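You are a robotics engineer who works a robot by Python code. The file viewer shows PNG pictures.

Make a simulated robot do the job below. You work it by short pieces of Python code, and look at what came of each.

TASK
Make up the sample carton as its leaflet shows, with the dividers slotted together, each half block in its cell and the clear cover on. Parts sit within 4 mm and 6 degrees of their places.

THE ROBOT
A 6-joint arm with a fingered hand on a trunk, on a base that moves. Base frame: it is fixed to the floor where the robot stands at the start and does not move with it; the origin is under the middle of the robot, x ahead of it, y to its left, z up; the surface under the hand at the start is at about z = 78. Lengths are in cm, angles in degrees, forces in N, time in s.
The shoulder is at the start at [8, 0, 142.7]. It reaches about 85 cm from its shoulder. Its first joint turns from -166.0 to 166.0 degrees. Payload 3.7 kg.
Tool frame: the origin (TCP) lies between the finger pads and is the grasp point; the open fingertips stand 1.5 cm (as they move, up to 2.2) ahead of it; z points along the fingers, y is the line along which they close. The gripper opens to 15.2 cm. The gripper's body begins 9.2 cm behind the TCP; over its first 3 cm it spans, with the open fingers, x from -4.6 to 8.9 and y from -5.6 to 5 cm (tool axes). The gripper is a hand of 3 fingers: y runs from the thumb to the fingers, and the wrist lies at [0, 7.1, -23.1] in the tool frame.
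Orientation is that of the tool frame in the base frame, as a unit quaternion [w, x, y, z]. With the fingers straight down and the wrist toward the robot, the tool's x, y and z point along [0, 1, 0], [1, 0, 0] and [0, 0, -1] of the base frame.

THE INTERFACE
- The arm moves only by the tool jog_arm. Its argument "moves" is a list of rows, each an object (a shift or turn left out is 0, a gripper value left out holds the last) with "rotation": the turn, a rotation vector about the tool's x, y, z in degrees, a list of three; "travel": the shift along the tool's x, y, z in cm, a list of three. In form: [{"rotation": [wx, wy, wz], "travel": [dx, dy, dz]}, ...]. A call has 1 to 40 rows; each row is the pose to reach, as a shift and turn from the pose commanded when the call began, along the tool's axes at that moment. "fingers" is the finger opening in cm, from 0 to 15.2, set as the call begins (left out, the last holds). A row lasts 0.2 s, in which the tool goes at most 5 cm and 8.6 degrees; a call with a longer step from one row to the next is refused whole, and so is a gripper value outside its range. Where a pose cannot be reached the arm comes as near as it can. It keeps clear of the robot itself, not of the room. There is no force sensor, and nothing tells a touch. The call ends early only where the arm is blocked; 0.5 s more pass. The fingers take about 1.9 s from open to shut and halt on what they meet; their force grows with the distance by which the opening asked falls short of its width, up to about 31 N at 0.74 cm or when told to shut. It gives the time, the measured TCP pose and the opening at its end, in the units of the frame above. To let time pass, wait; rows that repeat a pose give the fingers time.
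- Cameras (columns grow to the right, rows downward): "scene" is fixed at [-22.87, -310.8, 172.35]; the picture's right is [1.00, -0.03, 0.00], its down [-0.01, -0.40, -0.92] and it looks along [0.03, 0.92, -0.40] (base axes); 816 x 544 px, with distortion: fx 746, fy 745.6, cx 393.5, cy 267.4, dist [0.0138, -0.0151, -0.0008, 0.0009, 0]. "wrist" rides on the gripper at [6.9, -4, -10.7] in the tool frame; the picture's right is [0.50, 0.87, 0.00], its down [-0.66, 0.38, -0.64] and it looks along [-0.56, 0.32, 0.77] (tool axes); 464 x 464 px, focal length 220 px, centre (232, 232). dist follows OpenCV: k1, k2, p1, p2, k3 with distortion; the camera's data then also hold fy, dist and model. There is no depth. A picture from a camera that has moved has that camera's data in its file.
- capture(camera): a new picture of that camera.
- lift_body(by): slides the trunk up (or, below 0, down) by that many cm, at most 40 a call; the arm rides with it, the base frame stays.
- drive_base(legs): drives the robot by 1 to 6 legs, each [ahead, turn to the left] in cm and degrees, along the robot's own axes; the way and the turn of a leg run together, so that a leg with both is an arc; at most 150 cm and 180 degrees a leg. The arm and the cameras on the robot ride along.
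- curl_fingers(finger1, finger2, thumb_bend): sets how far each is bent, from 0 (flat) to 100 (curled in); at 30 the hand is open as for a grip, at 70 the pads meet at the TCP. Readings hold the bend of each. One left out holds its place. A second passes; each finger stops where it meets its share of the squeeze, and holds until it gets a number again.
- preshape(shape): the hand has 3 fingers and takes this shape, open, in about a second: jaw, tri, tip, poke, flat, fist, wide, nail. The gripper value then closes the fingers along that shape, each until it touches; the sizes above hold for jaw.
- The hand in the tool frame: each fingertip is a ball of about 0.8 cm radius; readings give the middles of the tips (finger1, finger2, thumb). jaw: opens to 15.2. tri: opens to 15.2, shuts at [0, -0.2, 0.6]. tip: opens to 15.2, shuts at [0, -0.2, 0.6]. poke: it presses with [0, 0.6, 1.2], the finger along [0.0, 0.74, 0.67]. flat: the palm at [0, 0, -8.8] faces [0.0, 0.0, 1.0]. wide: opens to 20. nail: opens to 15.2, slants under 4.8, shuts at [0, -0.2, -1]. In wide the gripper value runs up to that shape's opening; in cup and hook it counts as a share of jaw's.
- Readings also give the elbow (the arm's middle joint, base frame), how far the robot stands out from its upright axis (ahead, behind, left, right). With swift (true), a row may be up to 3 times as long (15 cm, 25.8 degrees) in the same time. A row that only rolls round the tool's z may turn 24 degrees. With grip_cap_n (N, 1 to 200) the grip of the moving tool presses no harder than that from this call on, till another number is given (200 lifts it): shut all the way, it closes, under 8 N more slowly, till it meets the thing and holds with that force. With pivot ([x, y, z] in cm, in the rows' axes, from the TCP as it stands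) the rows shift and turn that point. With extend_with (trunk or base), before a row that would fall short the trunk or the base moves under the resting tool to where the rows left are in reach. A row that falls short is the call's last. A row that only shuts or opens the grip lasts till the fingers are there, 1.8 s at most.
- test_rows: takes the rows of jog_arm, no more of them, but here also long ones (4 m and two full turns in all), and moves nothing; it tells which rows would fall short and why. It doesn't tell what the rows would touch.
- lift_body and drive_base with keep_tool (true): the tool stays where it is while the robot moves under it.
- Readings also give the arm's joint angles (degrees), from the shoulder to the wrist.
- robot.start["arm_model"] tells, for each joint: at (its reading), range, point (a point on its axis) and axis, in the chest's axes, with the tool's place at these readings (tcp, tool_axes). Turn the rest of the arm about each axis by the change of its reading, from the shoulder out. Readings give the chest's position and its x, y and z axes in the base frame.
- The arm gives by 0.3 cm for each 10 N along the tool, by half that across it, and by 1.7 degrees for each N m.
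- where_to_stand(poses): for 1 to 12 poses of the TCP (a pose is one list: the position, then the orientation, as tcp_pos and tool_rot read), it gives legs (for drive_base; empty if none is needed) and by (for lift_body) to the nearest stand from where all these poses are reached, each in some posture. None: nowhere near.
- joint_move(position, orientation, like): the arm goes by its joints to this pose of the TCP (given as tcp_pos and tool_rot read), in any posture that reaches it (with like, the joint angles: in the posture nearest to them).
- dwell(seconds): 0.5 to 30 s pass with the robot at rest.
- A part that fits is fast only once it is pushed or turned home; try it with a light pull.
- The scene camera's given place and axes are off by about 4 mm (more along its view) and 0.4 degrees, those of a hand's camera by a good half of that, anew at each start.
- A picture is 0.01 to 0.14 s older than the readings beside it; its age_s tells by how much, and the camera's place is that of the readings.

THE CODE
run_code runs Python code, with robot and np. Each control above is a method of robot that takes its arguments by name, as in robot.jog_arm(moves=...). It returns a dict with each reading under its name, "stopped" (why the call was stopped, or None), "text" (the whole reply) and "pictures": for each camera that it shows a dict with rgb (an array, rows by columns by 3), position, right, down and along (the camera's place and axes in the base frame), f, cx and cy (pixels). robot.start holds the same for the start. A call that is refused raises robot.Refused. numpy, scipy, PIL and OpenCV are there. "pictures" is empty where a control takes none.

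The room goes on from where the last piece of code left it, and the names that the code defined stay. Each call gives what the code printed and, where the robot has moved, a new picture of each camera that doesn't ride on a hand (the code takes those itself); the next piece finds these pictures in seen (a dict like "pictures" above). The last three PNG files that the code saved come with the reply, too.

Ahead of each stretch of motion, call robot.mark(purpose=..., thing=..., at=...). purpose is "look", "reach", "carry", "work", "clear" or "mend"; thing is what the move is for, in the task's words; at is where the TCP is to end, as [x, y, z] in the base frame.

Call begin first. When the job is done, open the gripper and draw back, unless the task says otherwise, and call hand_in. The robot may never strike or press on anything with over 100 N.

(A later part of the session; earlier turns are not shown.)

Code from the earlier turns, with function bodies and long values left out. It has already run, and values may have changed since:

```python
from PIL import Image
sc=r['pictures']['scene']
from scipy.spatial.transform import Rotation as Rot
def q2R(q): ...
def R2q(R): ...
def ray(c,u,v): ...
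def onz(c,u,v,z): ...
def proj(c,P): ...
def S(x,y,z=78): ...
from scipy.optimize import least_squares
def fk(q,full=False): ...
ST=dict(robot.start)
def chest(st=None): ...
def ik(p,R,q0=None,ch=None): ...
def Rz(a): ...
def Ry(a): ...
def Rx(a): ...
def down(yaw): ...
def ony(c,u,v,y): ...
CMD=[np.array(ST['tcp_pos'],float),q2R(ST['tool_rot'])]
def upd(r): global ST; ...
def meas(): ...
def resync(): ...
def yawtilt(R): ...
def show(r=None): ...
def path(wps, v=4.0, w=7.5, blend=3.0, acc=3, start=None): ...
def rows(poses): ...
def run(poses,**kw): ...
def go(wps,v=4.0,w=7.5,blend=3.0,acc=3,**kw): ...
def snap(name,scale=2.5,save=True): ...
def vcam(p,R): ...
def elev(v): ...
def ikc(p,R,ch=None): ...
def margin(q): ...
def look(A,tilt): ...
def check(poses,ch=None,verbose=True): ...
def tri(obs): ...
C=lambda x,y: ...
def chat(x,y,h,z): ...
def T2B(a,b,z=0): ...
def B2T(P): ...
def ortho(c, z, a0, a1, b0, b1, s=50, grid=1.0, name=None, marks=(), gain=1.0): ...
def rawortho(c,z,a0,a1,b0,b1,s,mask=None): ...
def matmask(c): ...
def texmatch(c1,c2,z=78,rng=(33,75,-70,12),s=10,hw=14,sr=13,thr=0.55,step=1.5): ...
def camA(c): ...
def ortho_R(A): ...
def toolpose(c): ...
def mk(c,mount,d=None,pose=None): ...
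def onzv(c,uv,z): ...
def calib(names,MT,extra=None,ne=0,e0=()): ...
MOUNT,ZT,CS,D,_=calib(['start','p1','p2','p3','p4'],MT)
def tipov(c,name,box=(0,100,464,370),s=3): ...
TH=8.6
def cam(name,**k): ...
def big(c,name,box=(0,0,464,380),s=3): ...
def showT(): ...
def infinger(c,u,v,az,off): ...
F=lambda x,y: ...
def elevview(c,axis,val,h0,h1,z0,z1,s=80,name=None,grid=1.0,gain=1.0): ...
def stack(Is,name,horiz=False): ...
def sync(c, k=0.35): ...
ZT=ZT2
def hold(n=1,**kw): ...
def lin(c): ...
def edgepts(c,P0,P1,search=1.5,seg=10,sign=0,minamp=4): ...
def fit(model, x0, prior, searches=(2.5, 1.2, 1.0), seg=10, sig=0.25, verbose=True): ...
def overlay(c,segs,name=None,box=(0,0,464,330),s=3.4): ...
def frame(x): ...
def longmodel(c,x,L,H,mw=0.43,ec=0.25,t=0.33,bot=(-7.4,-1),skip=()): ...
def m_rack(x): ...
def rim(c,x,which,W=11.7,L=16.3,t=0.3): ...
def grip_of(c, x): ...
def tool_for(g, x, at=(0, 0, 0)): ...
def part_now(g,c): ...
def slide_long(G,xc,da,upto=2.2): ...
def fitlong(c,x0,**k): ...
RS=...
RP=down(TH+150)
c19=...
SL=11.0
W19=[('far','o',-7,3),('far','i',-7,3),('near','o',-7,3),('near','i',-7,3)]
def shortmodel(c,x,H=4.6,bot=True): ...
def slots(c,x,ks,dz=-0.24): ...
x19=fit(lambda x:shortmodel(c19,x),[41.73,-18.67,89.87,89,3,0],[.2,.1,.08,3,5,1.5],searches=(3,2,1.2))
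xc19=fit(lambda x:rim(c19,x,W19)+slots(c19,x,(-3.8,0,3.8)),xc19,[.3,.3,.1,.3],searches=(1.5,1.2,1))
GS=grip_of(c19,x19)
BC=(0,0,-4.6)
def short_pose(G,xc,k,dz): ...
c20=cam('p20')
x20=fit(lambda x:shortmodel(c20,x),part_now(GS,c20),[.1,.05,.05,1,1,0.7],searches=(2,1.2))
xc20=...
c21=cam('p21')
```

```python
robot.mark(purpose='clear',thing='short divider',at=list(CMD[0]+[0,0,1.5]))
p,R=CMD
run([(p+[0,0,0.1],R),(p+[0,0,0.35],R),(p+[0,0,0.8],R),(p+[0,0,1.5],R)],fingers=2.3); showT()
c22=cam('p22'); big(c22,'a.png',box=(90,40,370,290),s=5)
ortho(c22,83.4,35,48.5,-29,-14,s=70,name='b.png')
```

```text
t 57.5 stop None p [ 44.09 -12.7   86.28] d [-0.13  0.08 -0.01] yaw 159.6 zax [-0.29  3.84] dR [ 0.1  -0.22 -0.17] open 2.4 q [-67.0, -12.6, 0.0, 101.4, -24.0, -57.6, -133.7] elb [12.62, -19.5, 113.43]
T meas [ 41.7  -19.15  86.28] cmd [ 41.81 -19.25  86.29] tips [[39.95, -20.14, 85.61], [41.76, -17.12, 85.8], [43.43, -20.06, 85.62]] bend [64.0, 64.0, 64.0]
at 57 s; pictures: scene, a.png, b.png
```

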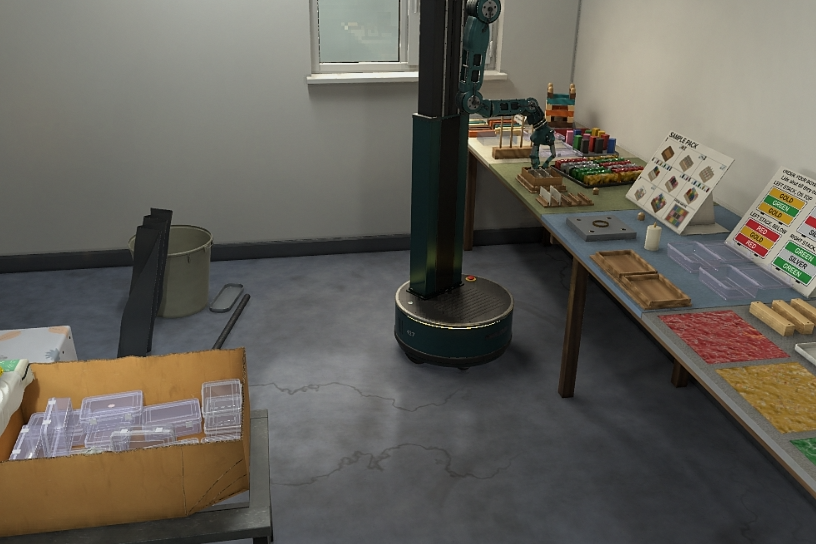

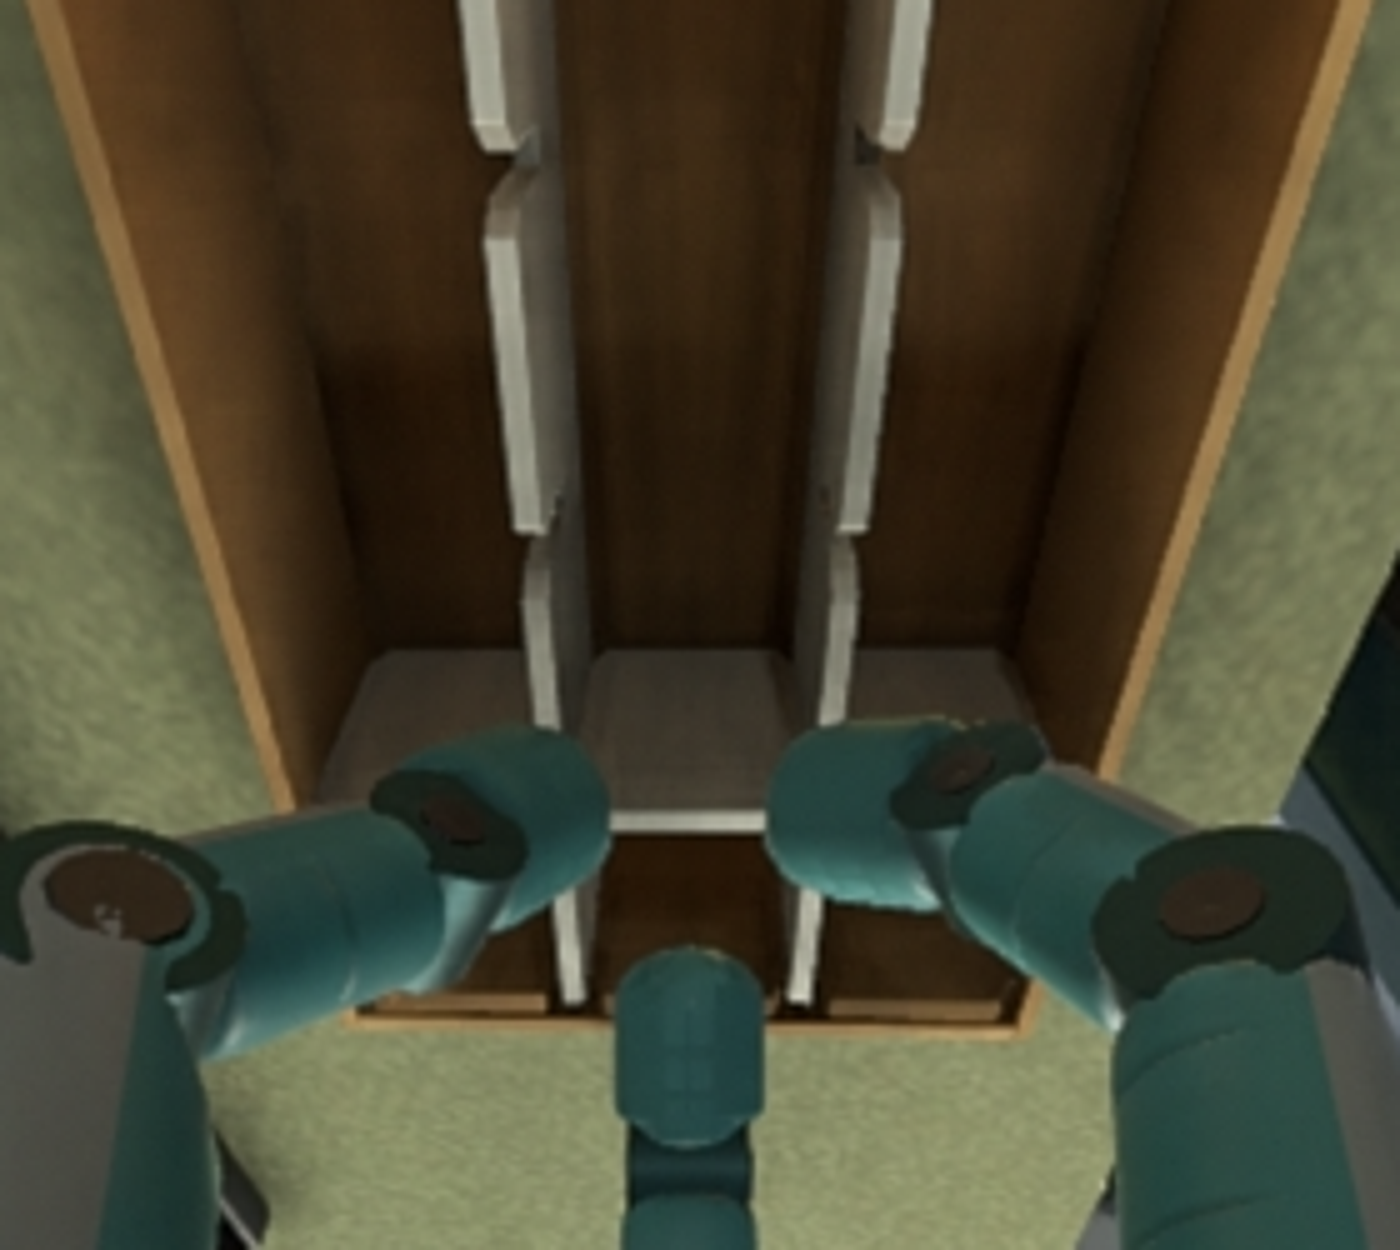

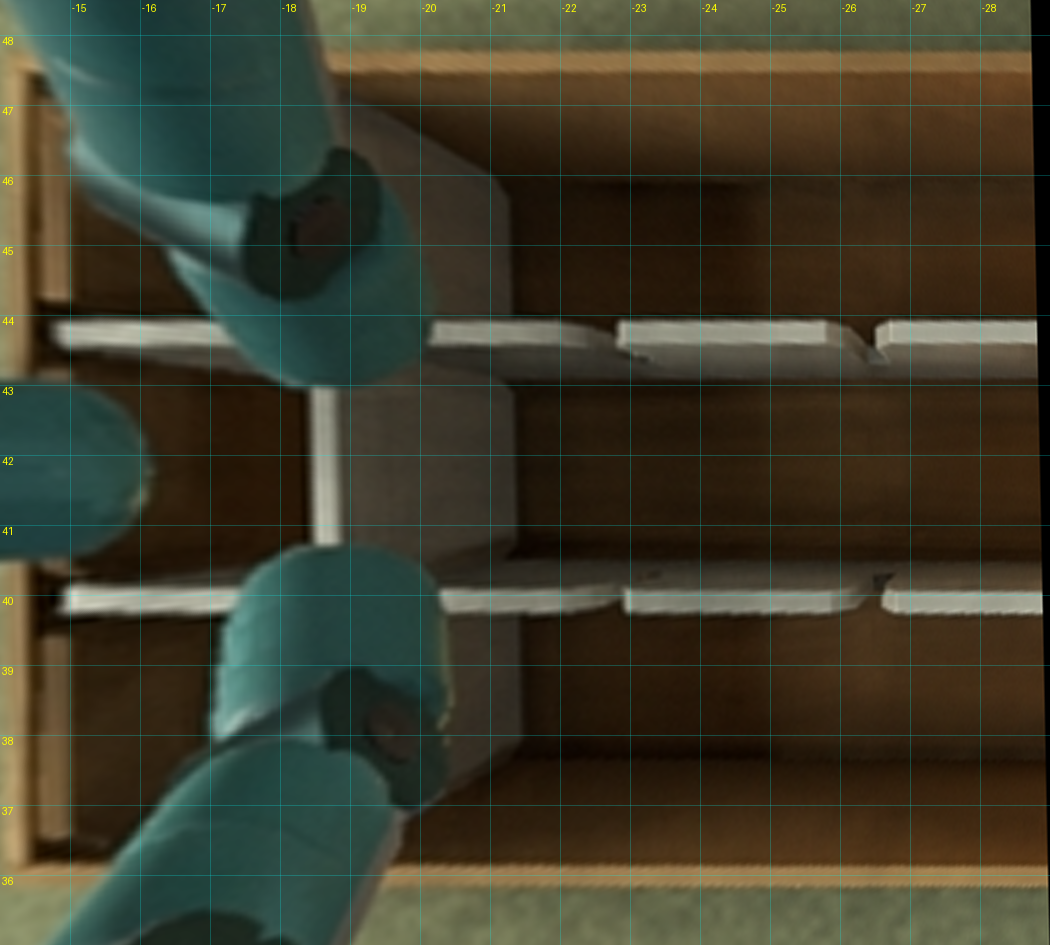

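```python
def fetch_short(a,k,name):
    robot.mark(purpose='reach',thing='short divider',at=list(T2B(a-0.43,-44.95,82.95)))
    wp=[(CMD[0]+[0,0,1.5],CMD[1]),(T2B(a-0.43,-44.95,88),RS),(T2B(a-0.43,-44.95,82.95),RS)]
    ps=path(wp,v=3.5,blend=2,acc=4); m,d=check(ps); assert m>3
    run(ps); showT()
    assert abs(B2T(meas()[0])[0]-(a-0.43))<0.4
    hold(1,fingers=0,grip_cap_n=12); showT()
    assert ST['opening']<0.5
    robot.mark(purpose='carry',thing='short divider',at=list(T2B(41.85,-22.5+k-0.5,84.7)))
    Rp=Rz(TH)@Rx(2.5)@Rz(-TH)@RP
    wp=[(T2B(a-0.43,-44.95,87),RS),(T2B(a,-41.5,90.2),Rz(12)@RS),(T2B(41.85,-22.5+k-0.45,89.2),Rp)]
    ps=path(wp,v=3,blend=2); m,d=check(ps); assert m>3
    run(ps); showT(); print(ST['fingertips'])
    return cam(name)
sync(c22,0.5)
c23=fetch_short(39.4,0,'p23')
x23=fit(lambda x:shortmodel(c23,x),part_now(GS,c23),[.2,.1,.1,3,5,1.5],searches=(4,2,1.2))
W23=[('far','o',-7.5,-.5),('far','i',-7.5,-.5),('near','o',-7.5,-.5),('near','i',-7.5,-.5),('right','o',-5,5),('right','i',-5,5)]
xc23=fit(lambda x:rim(c23,x,W23)+slots(c23,x,(-3.8,)),[41.85,-22.5,83.63,0],[.3,.3,.1,.3],searches=(2.5,1.2,1))
overlay(c23,rim(c23,xc23,W23)+slots(c23,xc23,(-3.8,0))+shortmodel(c23,x23),'a.png',box=(110,30,350,260),s=6); print(B2T(c23['pose'][0]))
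```

```text
n 17 min margin 26.8 at 13 dmax 53.8 end [-26.  10.   0.  69. -41. -80. -84.]
t 61.5 stop None p [ 45.16 -38.46  82.98] d [-0.09  0.16  0.03] yaw 68.8 zax [-0.32  0.18] dR [0.18 0.32 0.2 ] open 2.4 q [-26.1, 9.5, 0.0, 69.3, -40.7, -80.1, -84.7] elb [24.9, -21.97, 114.24]
T meas [ 38.9  -44.78  82.98] cmd [ 38.97 -44.95  82.95] tips [[37.89, -43.01, 82.4], [40.89, -44.87, 82.36], [37.92, -46.5, 82.37]] bend [64.0, 64.0, 64.0]
t 62.8 stop None p [ 45.14 -38.44  82.99] d [-0.11  0.18  0.04] yaw 68.8 zax [-0.32  0.18] dR [0.18 0.32 0.2 ] open 0.45 q [-26.1, 9.5, 0.0, 69.3, -40.7, -80.1, -84.8] elb [24.9, -21.97, 114.24]
T meas [ 38.88 -44.76  82.99] cmd [ 38.97 -44.95  82.95] tips [[38.53, -44.02, 82.23], [40.24, -44.78, 82.34], [38.32, -45.71, 82.45]] bend [70.0, 67.0, 68.0]
n 16 min margin 26.1 at 3 dmax 53.1 end [ -59.  -13.    0.  108.  -20.  -61. -144.]
t 66.7 stop None p [ 44.87 -16.39  89.12] d [ 0.06  0.04 -0.08] yaw 158.6 zax [-0.31  2.29] dR [-0.19 -0.06 -0.04] open 0.41 q [-58.9, -13.1, 0.0, 108.1, -19.6, -61.1, -144.4] elb [12.49, -18.9, 113.62]
T meas [ 41.91 -22.92  89.12] cmd [ 41.85 -22.95  89.2 ] tips [[41.36, -23.19, 88.6], [41.9, -21.71, 88.69], [42.5, -23.27, 88.58]] bend [71.0, 69.0, 69.0]
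[[0.53, 0.33, 0.51], [-1.02, 0.61, 0.48], [0.03, -0.69, 0.53]]
x [ 41.98 -22.54  89.55  88.95  -0.     0.15] 
sd [0.09 0.04 0.04 0.65 0.24 0.99] 
res [(3, -0.03), (1, 0.11), (1, -0.19), (3, 0.04), (1, -0.24), (1, 0.3), (1, 0.29), (1, -0.36), (4, 0.03), (3, -0.05)]
x [ 41.9  -22.59  83.6   -0.18] 
sd [0.   0.   0.01 0.05] 
res [(11, -0.13), (11, 0.15), (11, 0.09), (11, -0.12), (13, -0.29), (17, 0.08), (1, 0.18), None]
[ 41.93 -23.05  89.14]
at 67 s; pictures: scene, a.png
```

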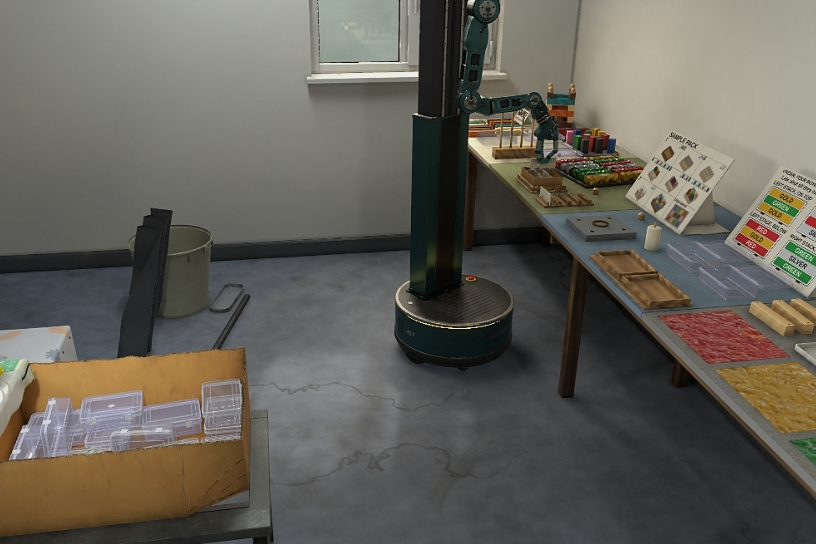

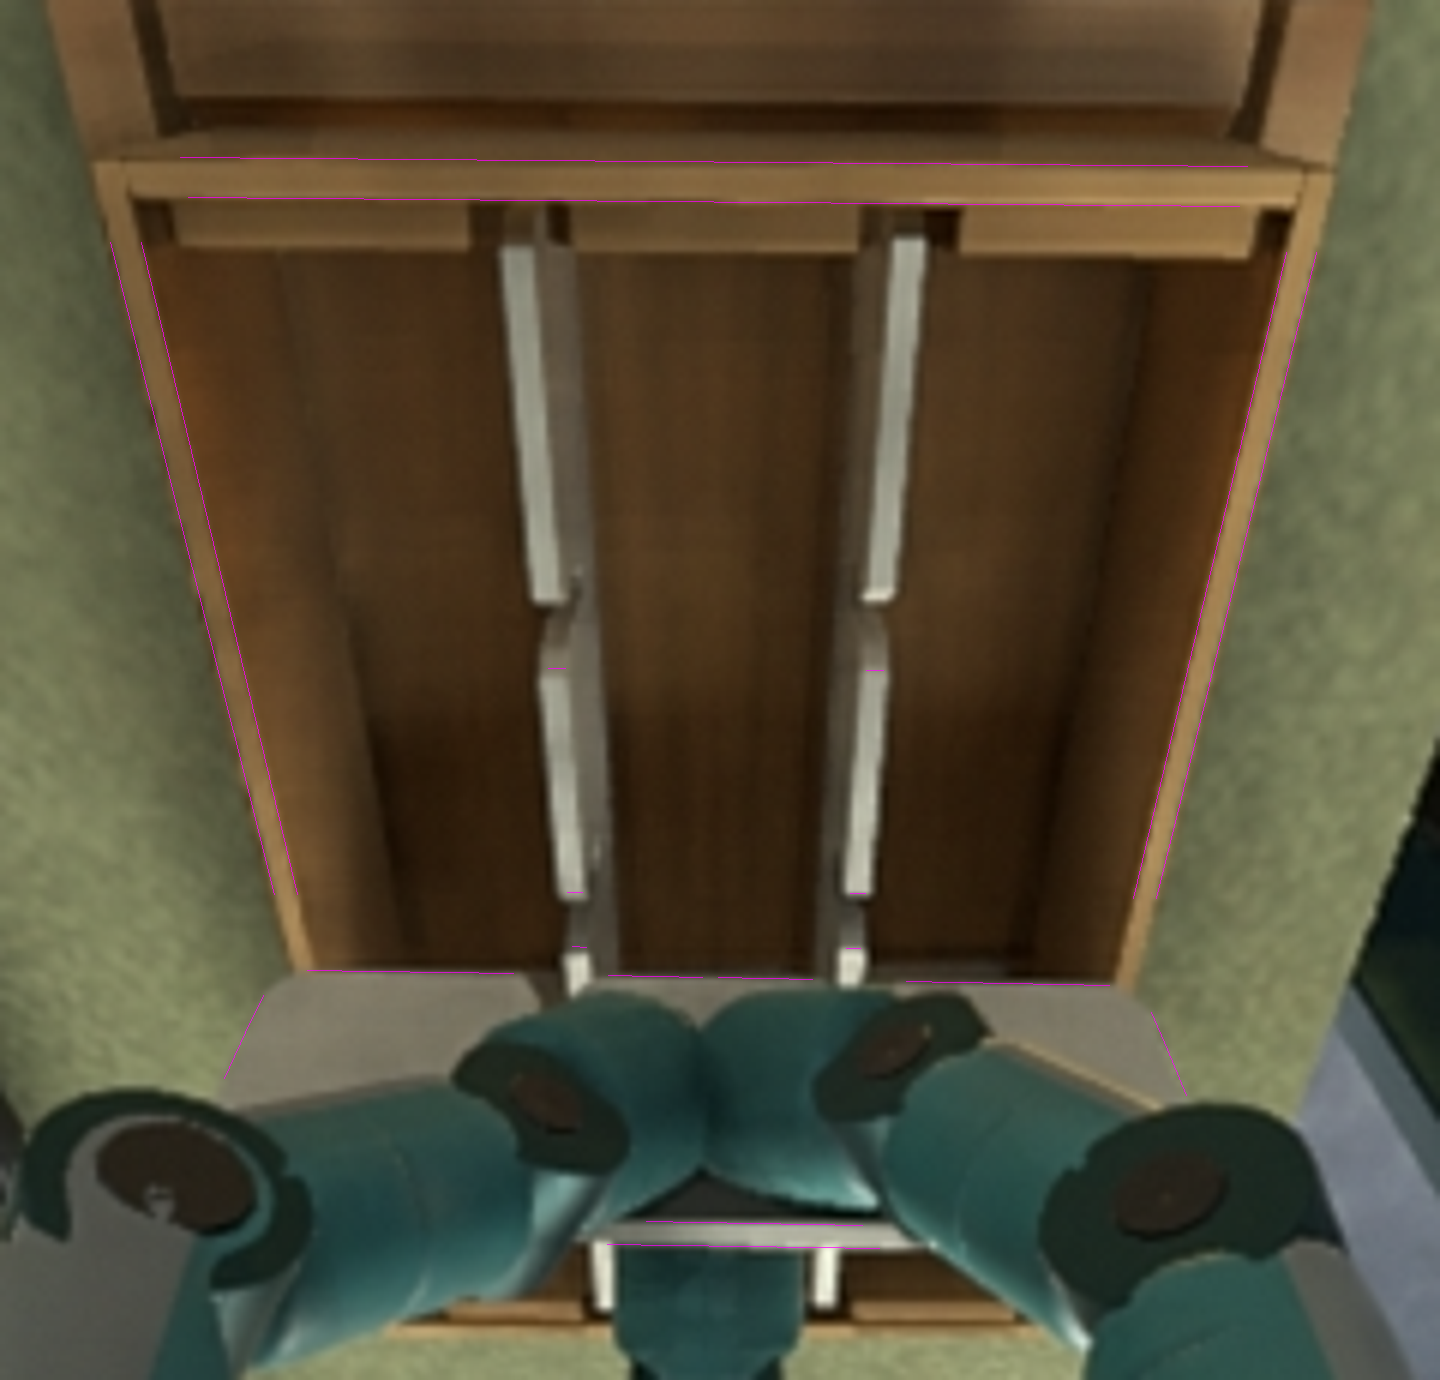

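```python
def put_short(c,x,xc,k,name):
    G=grip_of(c,x); sync(c,1)
    e=short_pose(G,xc,k,0); dz=84.75-83.63+xc[2]-e[0][2]
    go([short_pose(G,xc,k,0.5),short_pose(G,xc,k,dz)],v=0.7,w=2.5,blend=0.3); showT()
    c2=cam(name); xp=part_now(G,c2)
    x2=fit(lambda x:shortmodel(c2,x,bot=False)[4:],xp,[.1,.05,.05,1,1,0.7],searches=(2,1.2)); print('pred',xp)
    overlay(c2,shortmodel(c2,xp),'a.png',box=(90,40,370,260),s=5)
    return c2
c24=put_short(c23,x23,xc23,0.04,'p24')
```

```text
t 68.9 stop None p [ 44.89 -16.33  84.79] d [0.06 0.21 0.07] yaw 159.2 zax [-0.64  2.34] dR [-0.02  0.4  -0.24] open 0.41 q [-58.9, -12.2, 0.0, 97.7, -21.5, -52.1, -141.0] elb [12.89, -18.89, 113.6]
T meas [ 41.94 -22.86  84.79] cmd [ 41.86 -23.05  84.72] tips [[41.39, -23.14, 84.27], [41.91, -21.65, 84.36], [42.53, -23.2, 84.24]] bend [71.0, 69.0, 69.0]
x [ 41.91 -22.44  85.13  89.81  -0.28   0.19] 
sd [0.1  0.03 0.04 0.72 1.01 0.63] 
res [(4, 0.07), (3, -0.11)]
pred [ 41.91 -22.44  85.12  89.52  -0.01   0.31]
at 69 s; pictures: scene, a.png
```

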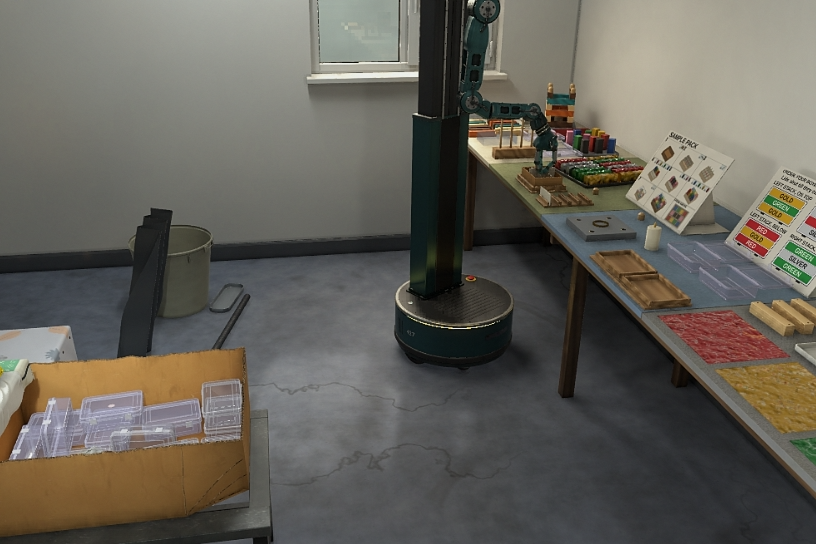

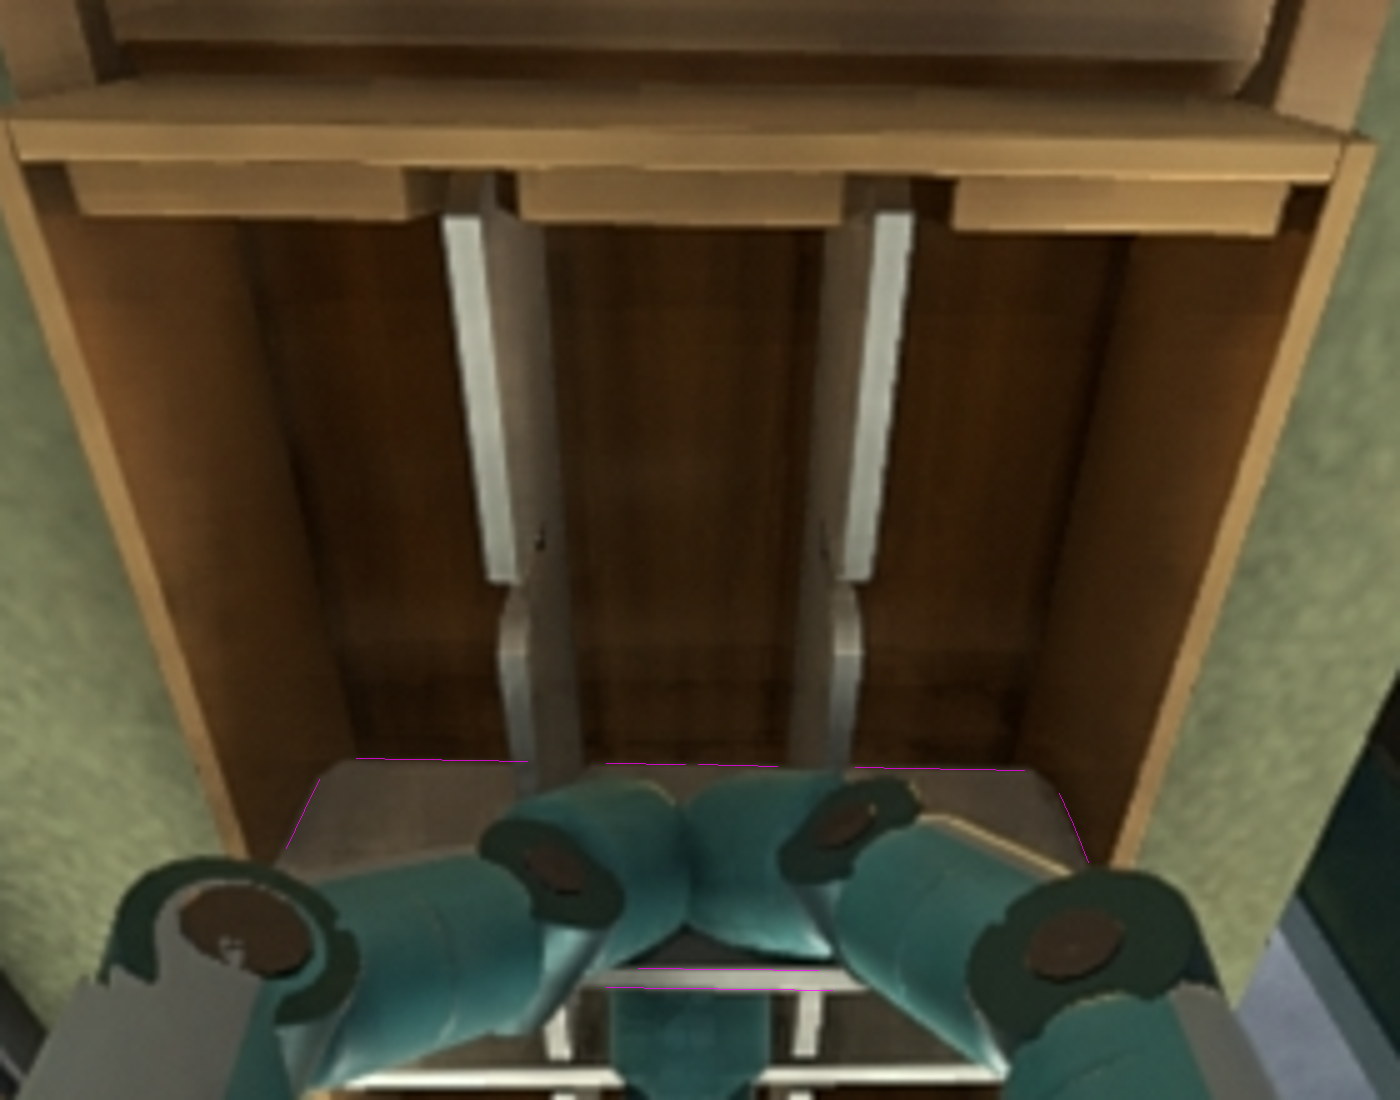

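```python
def release_short(name,k):
    robot.mark(purpose='clear',thing='short divider',at=list(CMD[0]+[0,0,1.5]))
    p,R=CMD
    run([(p+[0,0,0.1],R),(p+[0,0,0.35],R),(p+[0,0,0.8],R),(p+[0,0,1.5],R)],fingers=2.3)
    c=cam(name)
    def m(x):
        F,R=frame([41.88,x[0],83.4,90,0,0]); return [(c,F(.165,-.8,0),F(.165,.8,0),-R[:,0]*.2),(c,F(-.165,-.8,0),F(-.165,.8,0),R[:,0]*.2)]
    x=fit(m,[-22.48+k],[1],searches=(4,2,1)); 
    ortho(c,83.4,35,48.5,-31.5,-14,s=60,name='b.png')
    return c,x[0]-(-22.48+k)
c25,e=release_short('p25',0); print(e)
if abs(e)<0.2:
    sync(c25,0.5)
    c26=fetch_short(35.4,-3.8,'p26')
    x26=fit(lambda x:shortmodel(c26,x),part_now(GS,c26),[.2,.1,.1,3,5,1.5],searches=(4,2,1.2))
    W26=[('far','o',-7.8,-4),('far','i',-7.5,-4),('near','o',-7.8,-4),('near','i',-7.5,-4),('right','o',-5,5),('right','i',-5,5)]
    xc26=fit(lambda x:rim(c26,x,W26)+slots(c26,x,(-3.8,)),[41.85,-22.5,83.63,0],[.3,.3,.1,.3],searches=(2.5,1.2,1))
    overlay(c26,rim(c26,xc26,W26)+slots(c26,xc26,(-3.8,))+shortmodel(c26,x26),'a.png',box=(110,80,350,260),s=6); print(B2T(c26['pose'][0]))
```

```text
t 70.8 stop None p [ 44.65 -16.28  86.3 ] d [-0.18  0.26  0.08] yaw 159.7 zax [-0.46  2.47] dR [0.11 0.2  0.24] open 2.47 q [-58.8, -12.8, 0.0, 101.6, -20.3, -54.8, -143.1] elb [12.35, -18.91, 113.58]
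x [-22.43] 
sd [0.01] 
res [(2, 0.1), (2, -0.1)]
0.04575056203293215
n 17 min margin 28.4 at 0 dmax 51.8 end [-22.   4.   0.  77. -41. -79. -89.]
t 74.6 stop None p [ 41.38 -39.18  82.88] d [ 0.08  0.04 -0.07] yaw 68.7 zax [0.2  0.43] dR [ 0.43 -0.2   0.08] open 2.3 q [-21.9, 3.5, 0.0, 77.1, -40.2, -78.6, -88.9] elb [21.36, -21.01, 113.63]
T meas [ 35.06 -44.93  82.88] cmd [ 34.97 -44.95  82.95] tips [[34.09, -43.32, 82.19], [37.14, -44.95, 82.33], [34.07, -46.62, 82.31]] bend [64.0, 64.0, 64.0]
t 75.7 stop None p [ 41.34 -39.18  82.93] d [ 0.04  0.04 -0.02] yaw 68.7 zax [0.29 0.3 ] dR [ 0.3  -0.29  0.08] open 0.0 q [-21.9, 3.4, 0.0, 77.3, -40.3, -78.7, -89.0] elb [21.61, -20.97, 113.94]
T meas [ 35.02 -44.92  82.93] cmd [ 34.97 -44.95  82.95] tips [[34.52, -44.16, 82.2], [36.31, -44.86, 82.28], [34.68, -45.51, 82.25]] bend [69.0, 67.0, 70.0]
n 16 min margin 16.8 at 15 dmax 51.0 end [ -49.  -13.    0.  108.  -13.  -58. -155.]
t 79.2 stop None p [ 45.6  -20.08  89.22] d [0.22 0.11 0.02] yaw 158.6 zax [-0.47  2.73] dR [ 0.26  0.1  -0.04] open 0.29 q [-49.0, -12.4, 0.0, 107.5, -13.1, -58.4, -155.2] elb [12.25, -18.38, 113.7]
T meas [ 42.08 -26.67  89.22] cmd [ 41.85 -26.75  89.2 ] tips [[41.56, -27.04, 88.7], [42.11, -25.52, 88.64], [42.65, -27.0, 88.7]] bend [71.0, 69.0, 70.0]
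[[0.6, 0.26, 0.5], [-0.99, 0.54, 0.64], [0.02, -0.67, 0.5]]
x [ 42.06 -26.29  89.61  89.71   1.1   -0.42] 
sd [0.08 0.03 0.03 0.62 0.2  0.92] 
res [(3, -0.0), (1, -0.02), (1, -0.02), (3, -0.0), (1, -0.09), (1, 0.08), (1, 0.17), (1, -0.16), (4, 0.13), (3, -0.16)]
x [ 41.99 -22.53  83.7    0.1 ] 
sd [0.01 0.01 0.02 0.1 ] 
res [(5, -0.13), (4, 0.17), (5, -0.38), (4, 0.22), (14, -0.22), (14, 0.32), (1, 0.01), (1, -0.78)]
[ 42.   -26.82  89.2 ]
at 79 s; pictures: scene, b.png, a.png
```

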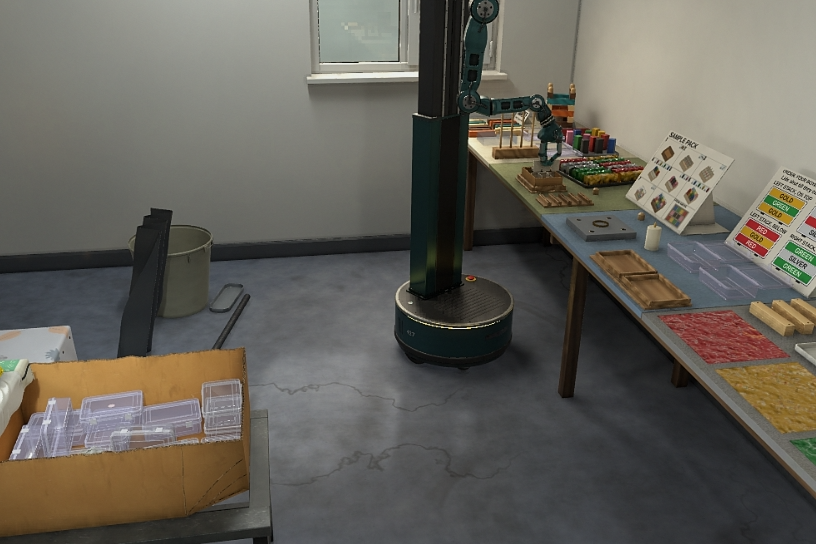

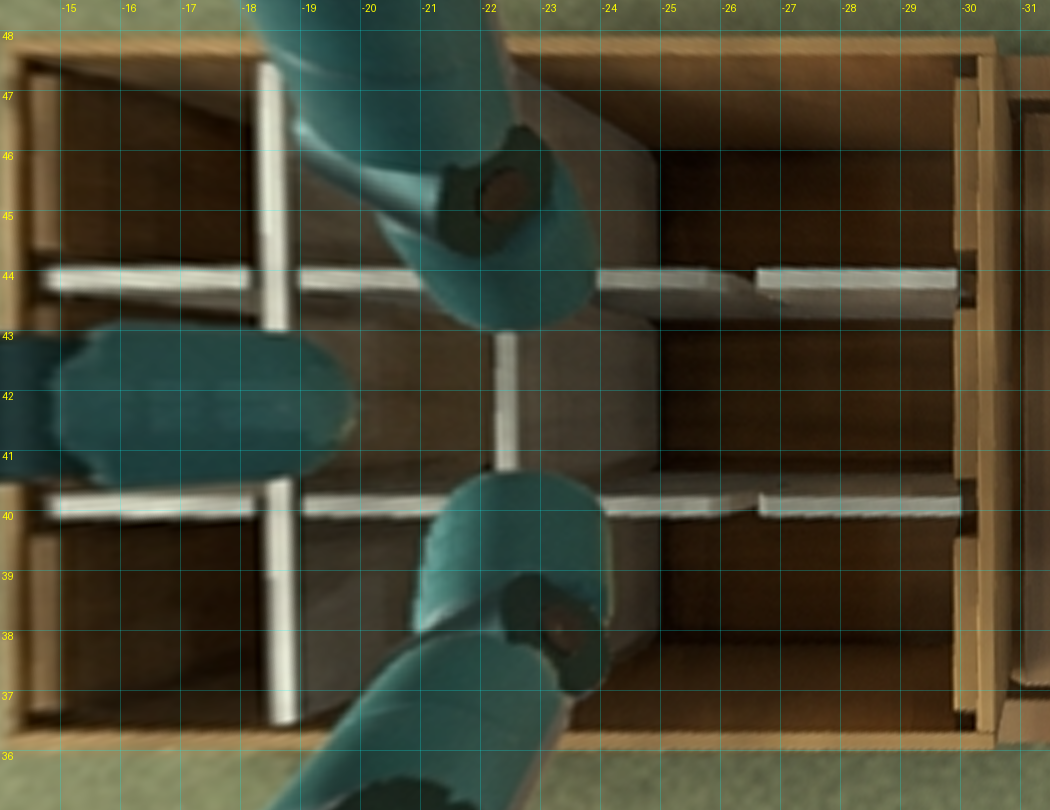

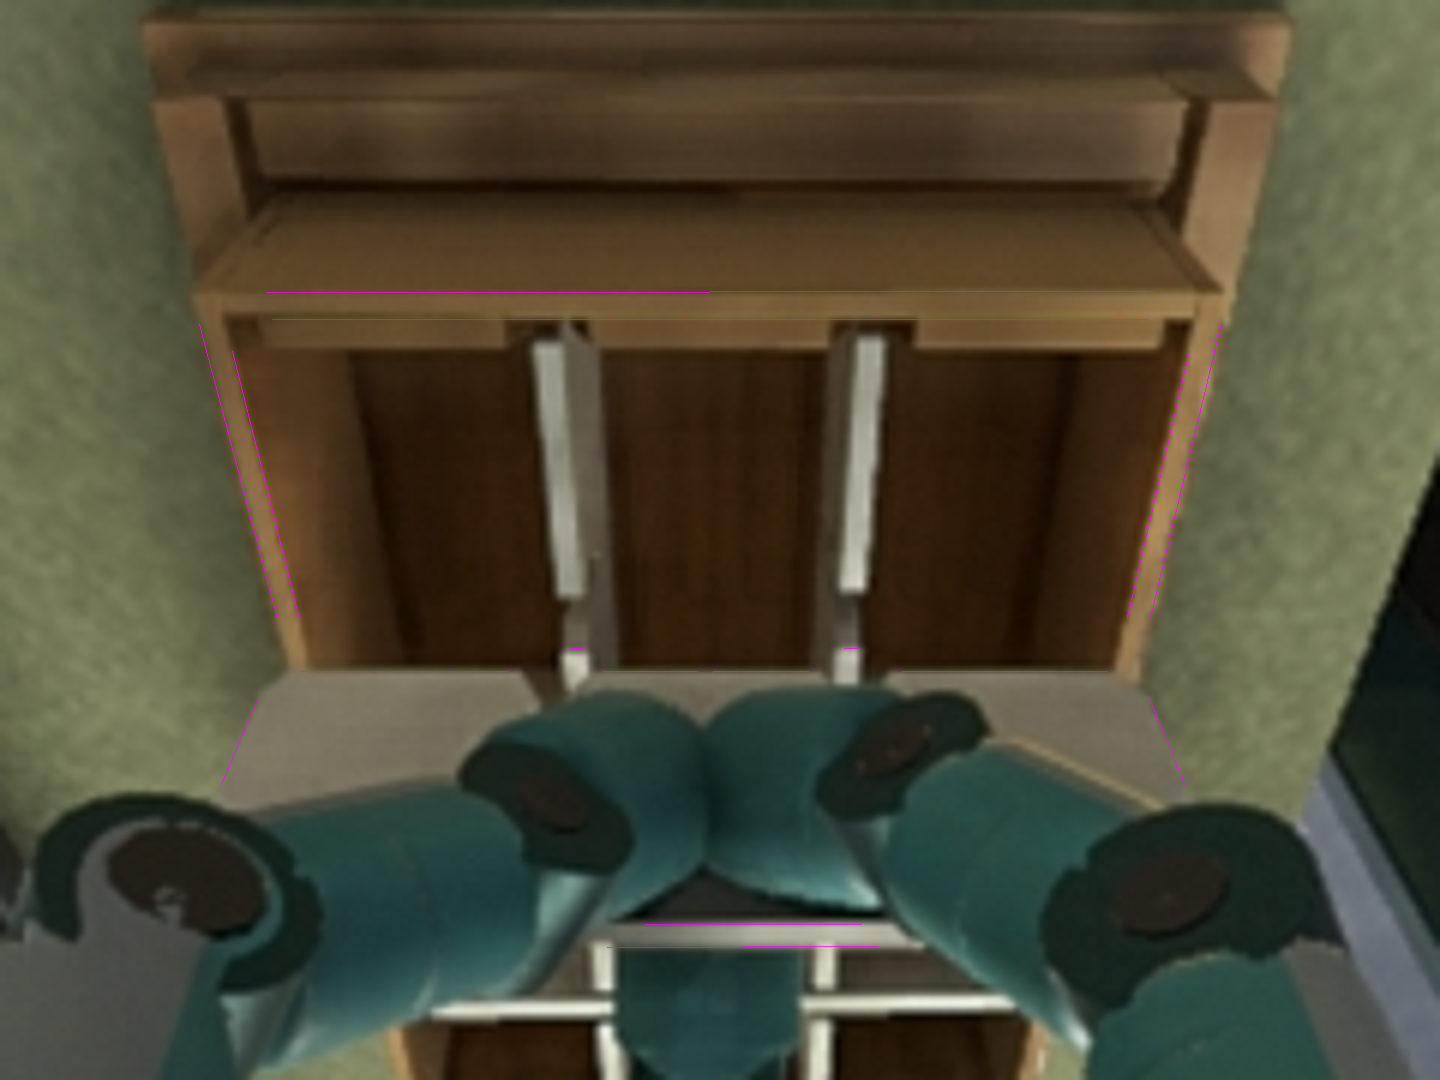

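```python
G26=grip_of(c26,x26)
c27=put_short(c26,x26,xc26,-3.78,'p27')
xp=part_now(G26,c27); x2=fit(lambda x:shortmodel(c27,x,bot=False)[4:],xp,[.1,.05,.05,1,1,0.7],searches=(2,1.2),verbose=False)
if abs(x2[2]-xp[2])<0.06 and abs(meas()[0][2]-CMD[0][2])<0.3:
    c28,e=release_short('p28',-3.8); print(e)
```

```text
t 81.3 stop None p [ 45.47 -20.16  84.81] d [-0.    0.1  -0.01] yaw 158.9 zax [-0.9   3.55] dR [-0.13 -0.12 -0.07] open 0.29 q [-48.0, -11.3, 0.0, 97.2, -12.8, -49.8, -154.2] elb [13.52, -18.29, 113.35]
T meas [ 41.94 -26.73  84.81] cmd [ 41.93 -26.83  84.82] tips [[41.42, -27.09, 84.29], [41.96, -25.57, 84.24], [42.51, -27.05, 84.29]] bend [71.0, 69.0, 70.0]
x [ 41.96 -26.33  85.15  90.02  -0.17  -0.06] 
sd [0.1  0.04 0.04 0.72 1.06 0.61] 
res [(4, 0.1), (3, -0.14)]
pred [ 41.96 -26.33  85.14  90.01   0.23  -0.07]
t 82.5 stop None p [ 45.38 -20.19  86.21] d [-0.09  0.07 -0.11] yaw 158.8 zax [-0.99  3.49] dR [-0.2  -0.02 -0.16] open 2.24 q [-48.0, -11.9, 0.0, 100.9, -12.3, -52.8, -155.1] elb [13.14, -18.16, 113.7]
x [-26.31] 
sd [0.01] 
res [(2, 0.13), (2, -0.12)]
-0.025303187875888256
at 83 s; pictures: scene, a.png, b.png
```

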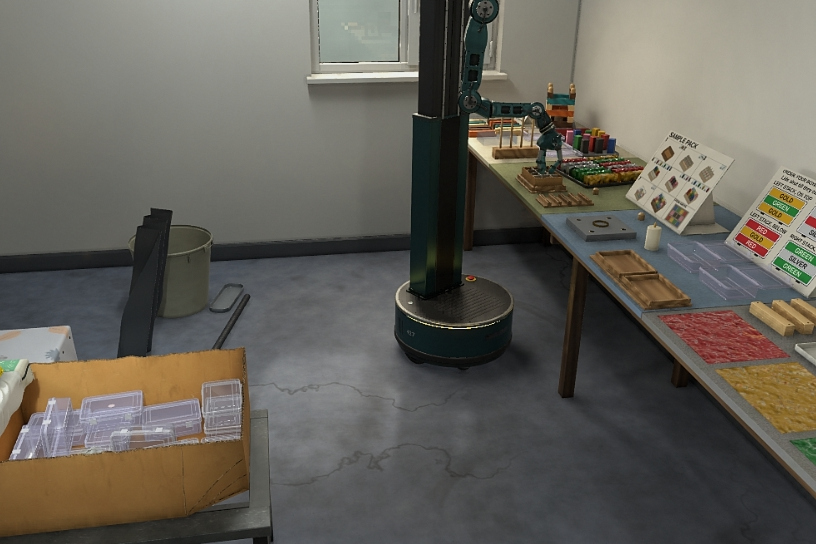

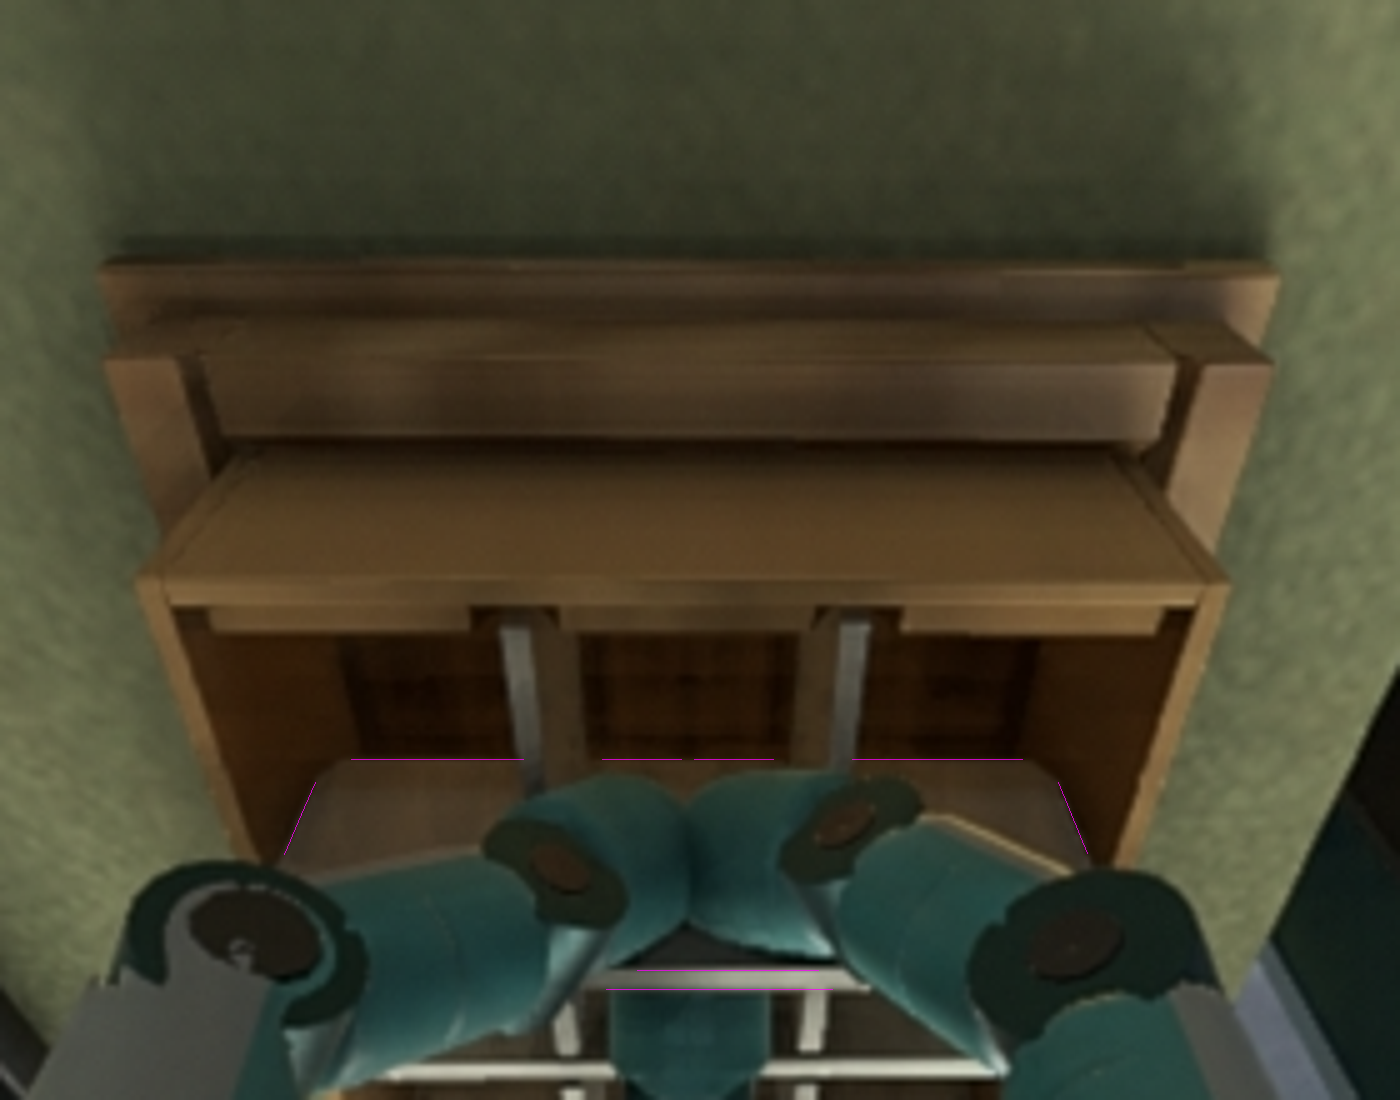

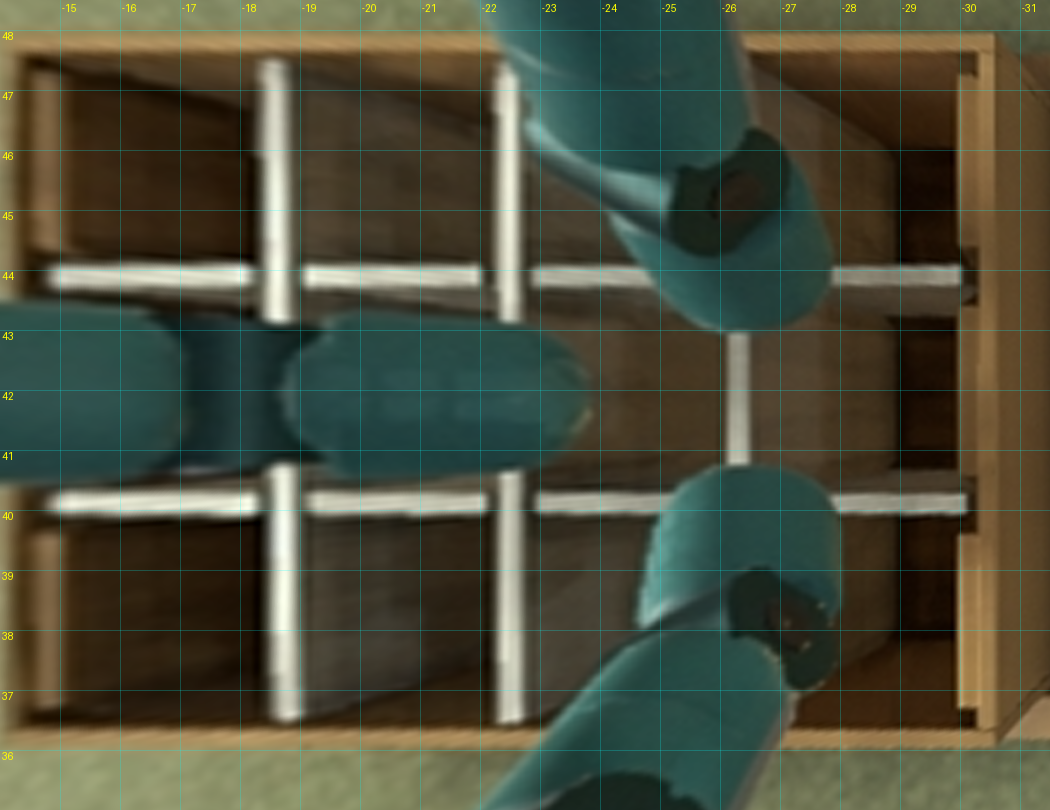

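```python
CART=np.array([41.9,-22.5,83.64])
known=[(T2B(36.05,-14.35,83.64),(505+243/14,155+172/14)),(T2B(47.75,-14.35,83.64),(505+615/14,155+157/14)),(T2B(47.75,-30.65,83.64),(505+805/14,155+315/14)),(T2B(36.05,-30.65,83.64),(505+422/14,155+335/14)),
 (onz(CS['p4'],351/2.5,613/2.5,ZT),(620+5.7,120+76.8)),(onz(CS['p3'],464-30-1405/4,464-140-860/4,ZT),(680,234.6)),
 (onz(CS['p2'],258/2.5,366/2.5,ZT),(430+443/4,70+580/4)),(onz(CS['p13'],1145/3,880/3,ZT),(470+19.3,100+64.5)),(onz(CS['p2'],487/2.5,442/2.5,ZT),(430+545/4,70+608/4)),
 (onz(CS['p19'],483/3*1,0,ZT)*0+onz(CS['p19'],495/3,993/3,ZT),(440+788/8,90+540/8)),(onz(CS['p19'],796/3,990/3,ZT),(440+440/8,90+552/8))]
def scam(x):
    A=camA(sc)@Rot.from_rotvec(np.radians(x[3:])).as_matrix(); o=dict(sc); o.update(position=sc['position']+x[:3],right=A[:,0],down=A[:,1],along=A[:,2],cx=sc['cx']+.5,cy=sc['cy']+.5); return o
P=np.array([k[0] for k in known]); U=np.array([k[1] for k in known])
s=least_squares(lambda x:np.r_[(proj(scam(x),P)-U).ravel()/0.5,x[:3]/0.6,x[3:]/0.6],np.zeros(6),loss='soft_l1'); SC=scam(s.x); print(s.x,(proj(SC,P)-U).round(1).tolist())
print('peg base',B2T(P[-2]),B2T(P[-1]))
Bk=lambda x,y:(470+x/10,100+y/10)
for n,b,t in [('blue',(1412,535),(1420,385)),('black',(1280,535),(1295,380)),('black2',(1145,533),(1150,392)),('red',(1218,520),(1230,362)),('green',(1065,497),(1078,352)),('pink',(995,450),(1000,303)),('red2',(1345,497),(1350,342))]:
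    Pb=onz(SC,*Bk(*b),78.5); print(n,B2T(Pb),ony(SC,*Bk(*t),Pb[1]+3)[2].round(1))
for n,t in [('blue2',(1070,298)),('pink2',(1165,342)),('green2',(1185,303)),('yel',(1258,283)),('yel2',(1315,310))]: print(n,B2T(onz(SC,*Bk(*t),85.5)))
A2=lambda x,y:(440+x/8,90+y/8)
for t in [(503,165),(585,162)]: print('pegtop',B2T(ony(SC,*A2(*t),P[-1][1]+3)))
for t in [(348,440),(612,432),(300,400)]: print('cover',B2T(onz(SC,*A2(*t),ZT)))
s3=robot.capture(camera='scene')['pictures']['scene']
Image.fromarray(s3['rgb']).crop((465,100,545,165)).resize((1280,1040),Image.BICUBIC).save('a.png')
ortho(CS['p19'],80,20,100,0,70,s=16,grid=5,name='b.png')
```

```text
[ 1.14 -1.71  0.   -0.38 -0.52 -0.25] [[-0.5, -0.1], [-0.5, -0.4], [0.2, -0.5], [-0.2, -0.5], [-0.7, 0.1], [0.8, 0.6], [1.0, -0.4], [0.5, -0.2], [0.5, 1.5], [-0.3, 0.1], [-0.4, 0.9]]
peg base [55.49 18.6  77.85] [34.27 18.31 77.85]
blue [91.03 17.28 78.5 ] 84.9
black [84.9  18.35 78.5 ] 85.2
black2 [78.77 19.79 78.5 ] 84.5
red [83.12 21.4  78.5 ] 85.4
green [77.59 26.64 78.5 ] 84.8
pink [77.64 35.65 78.5 ] 85.1
red2 [90.82 24.32 78.5 ] 85.3
blue2 [81.48 37.37 85.5 ]
pink2 [82.5 28.1 85.5]
green2 [86.61 35.41 85.5 ]
yel [91.84 38.73 85.5 ]
yel2 [92.26 32.95 85.5 ]
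pegtop [ 37.67  20.83 100.  ]
pegtop [ 42.28  20.13 100.15]
cover [36.69 45.32 77.85]
cover [53.42 44.4  77.85]
cover [36.43 55.48 77.85]
at 83 s; pictures: a.png, b.png
```

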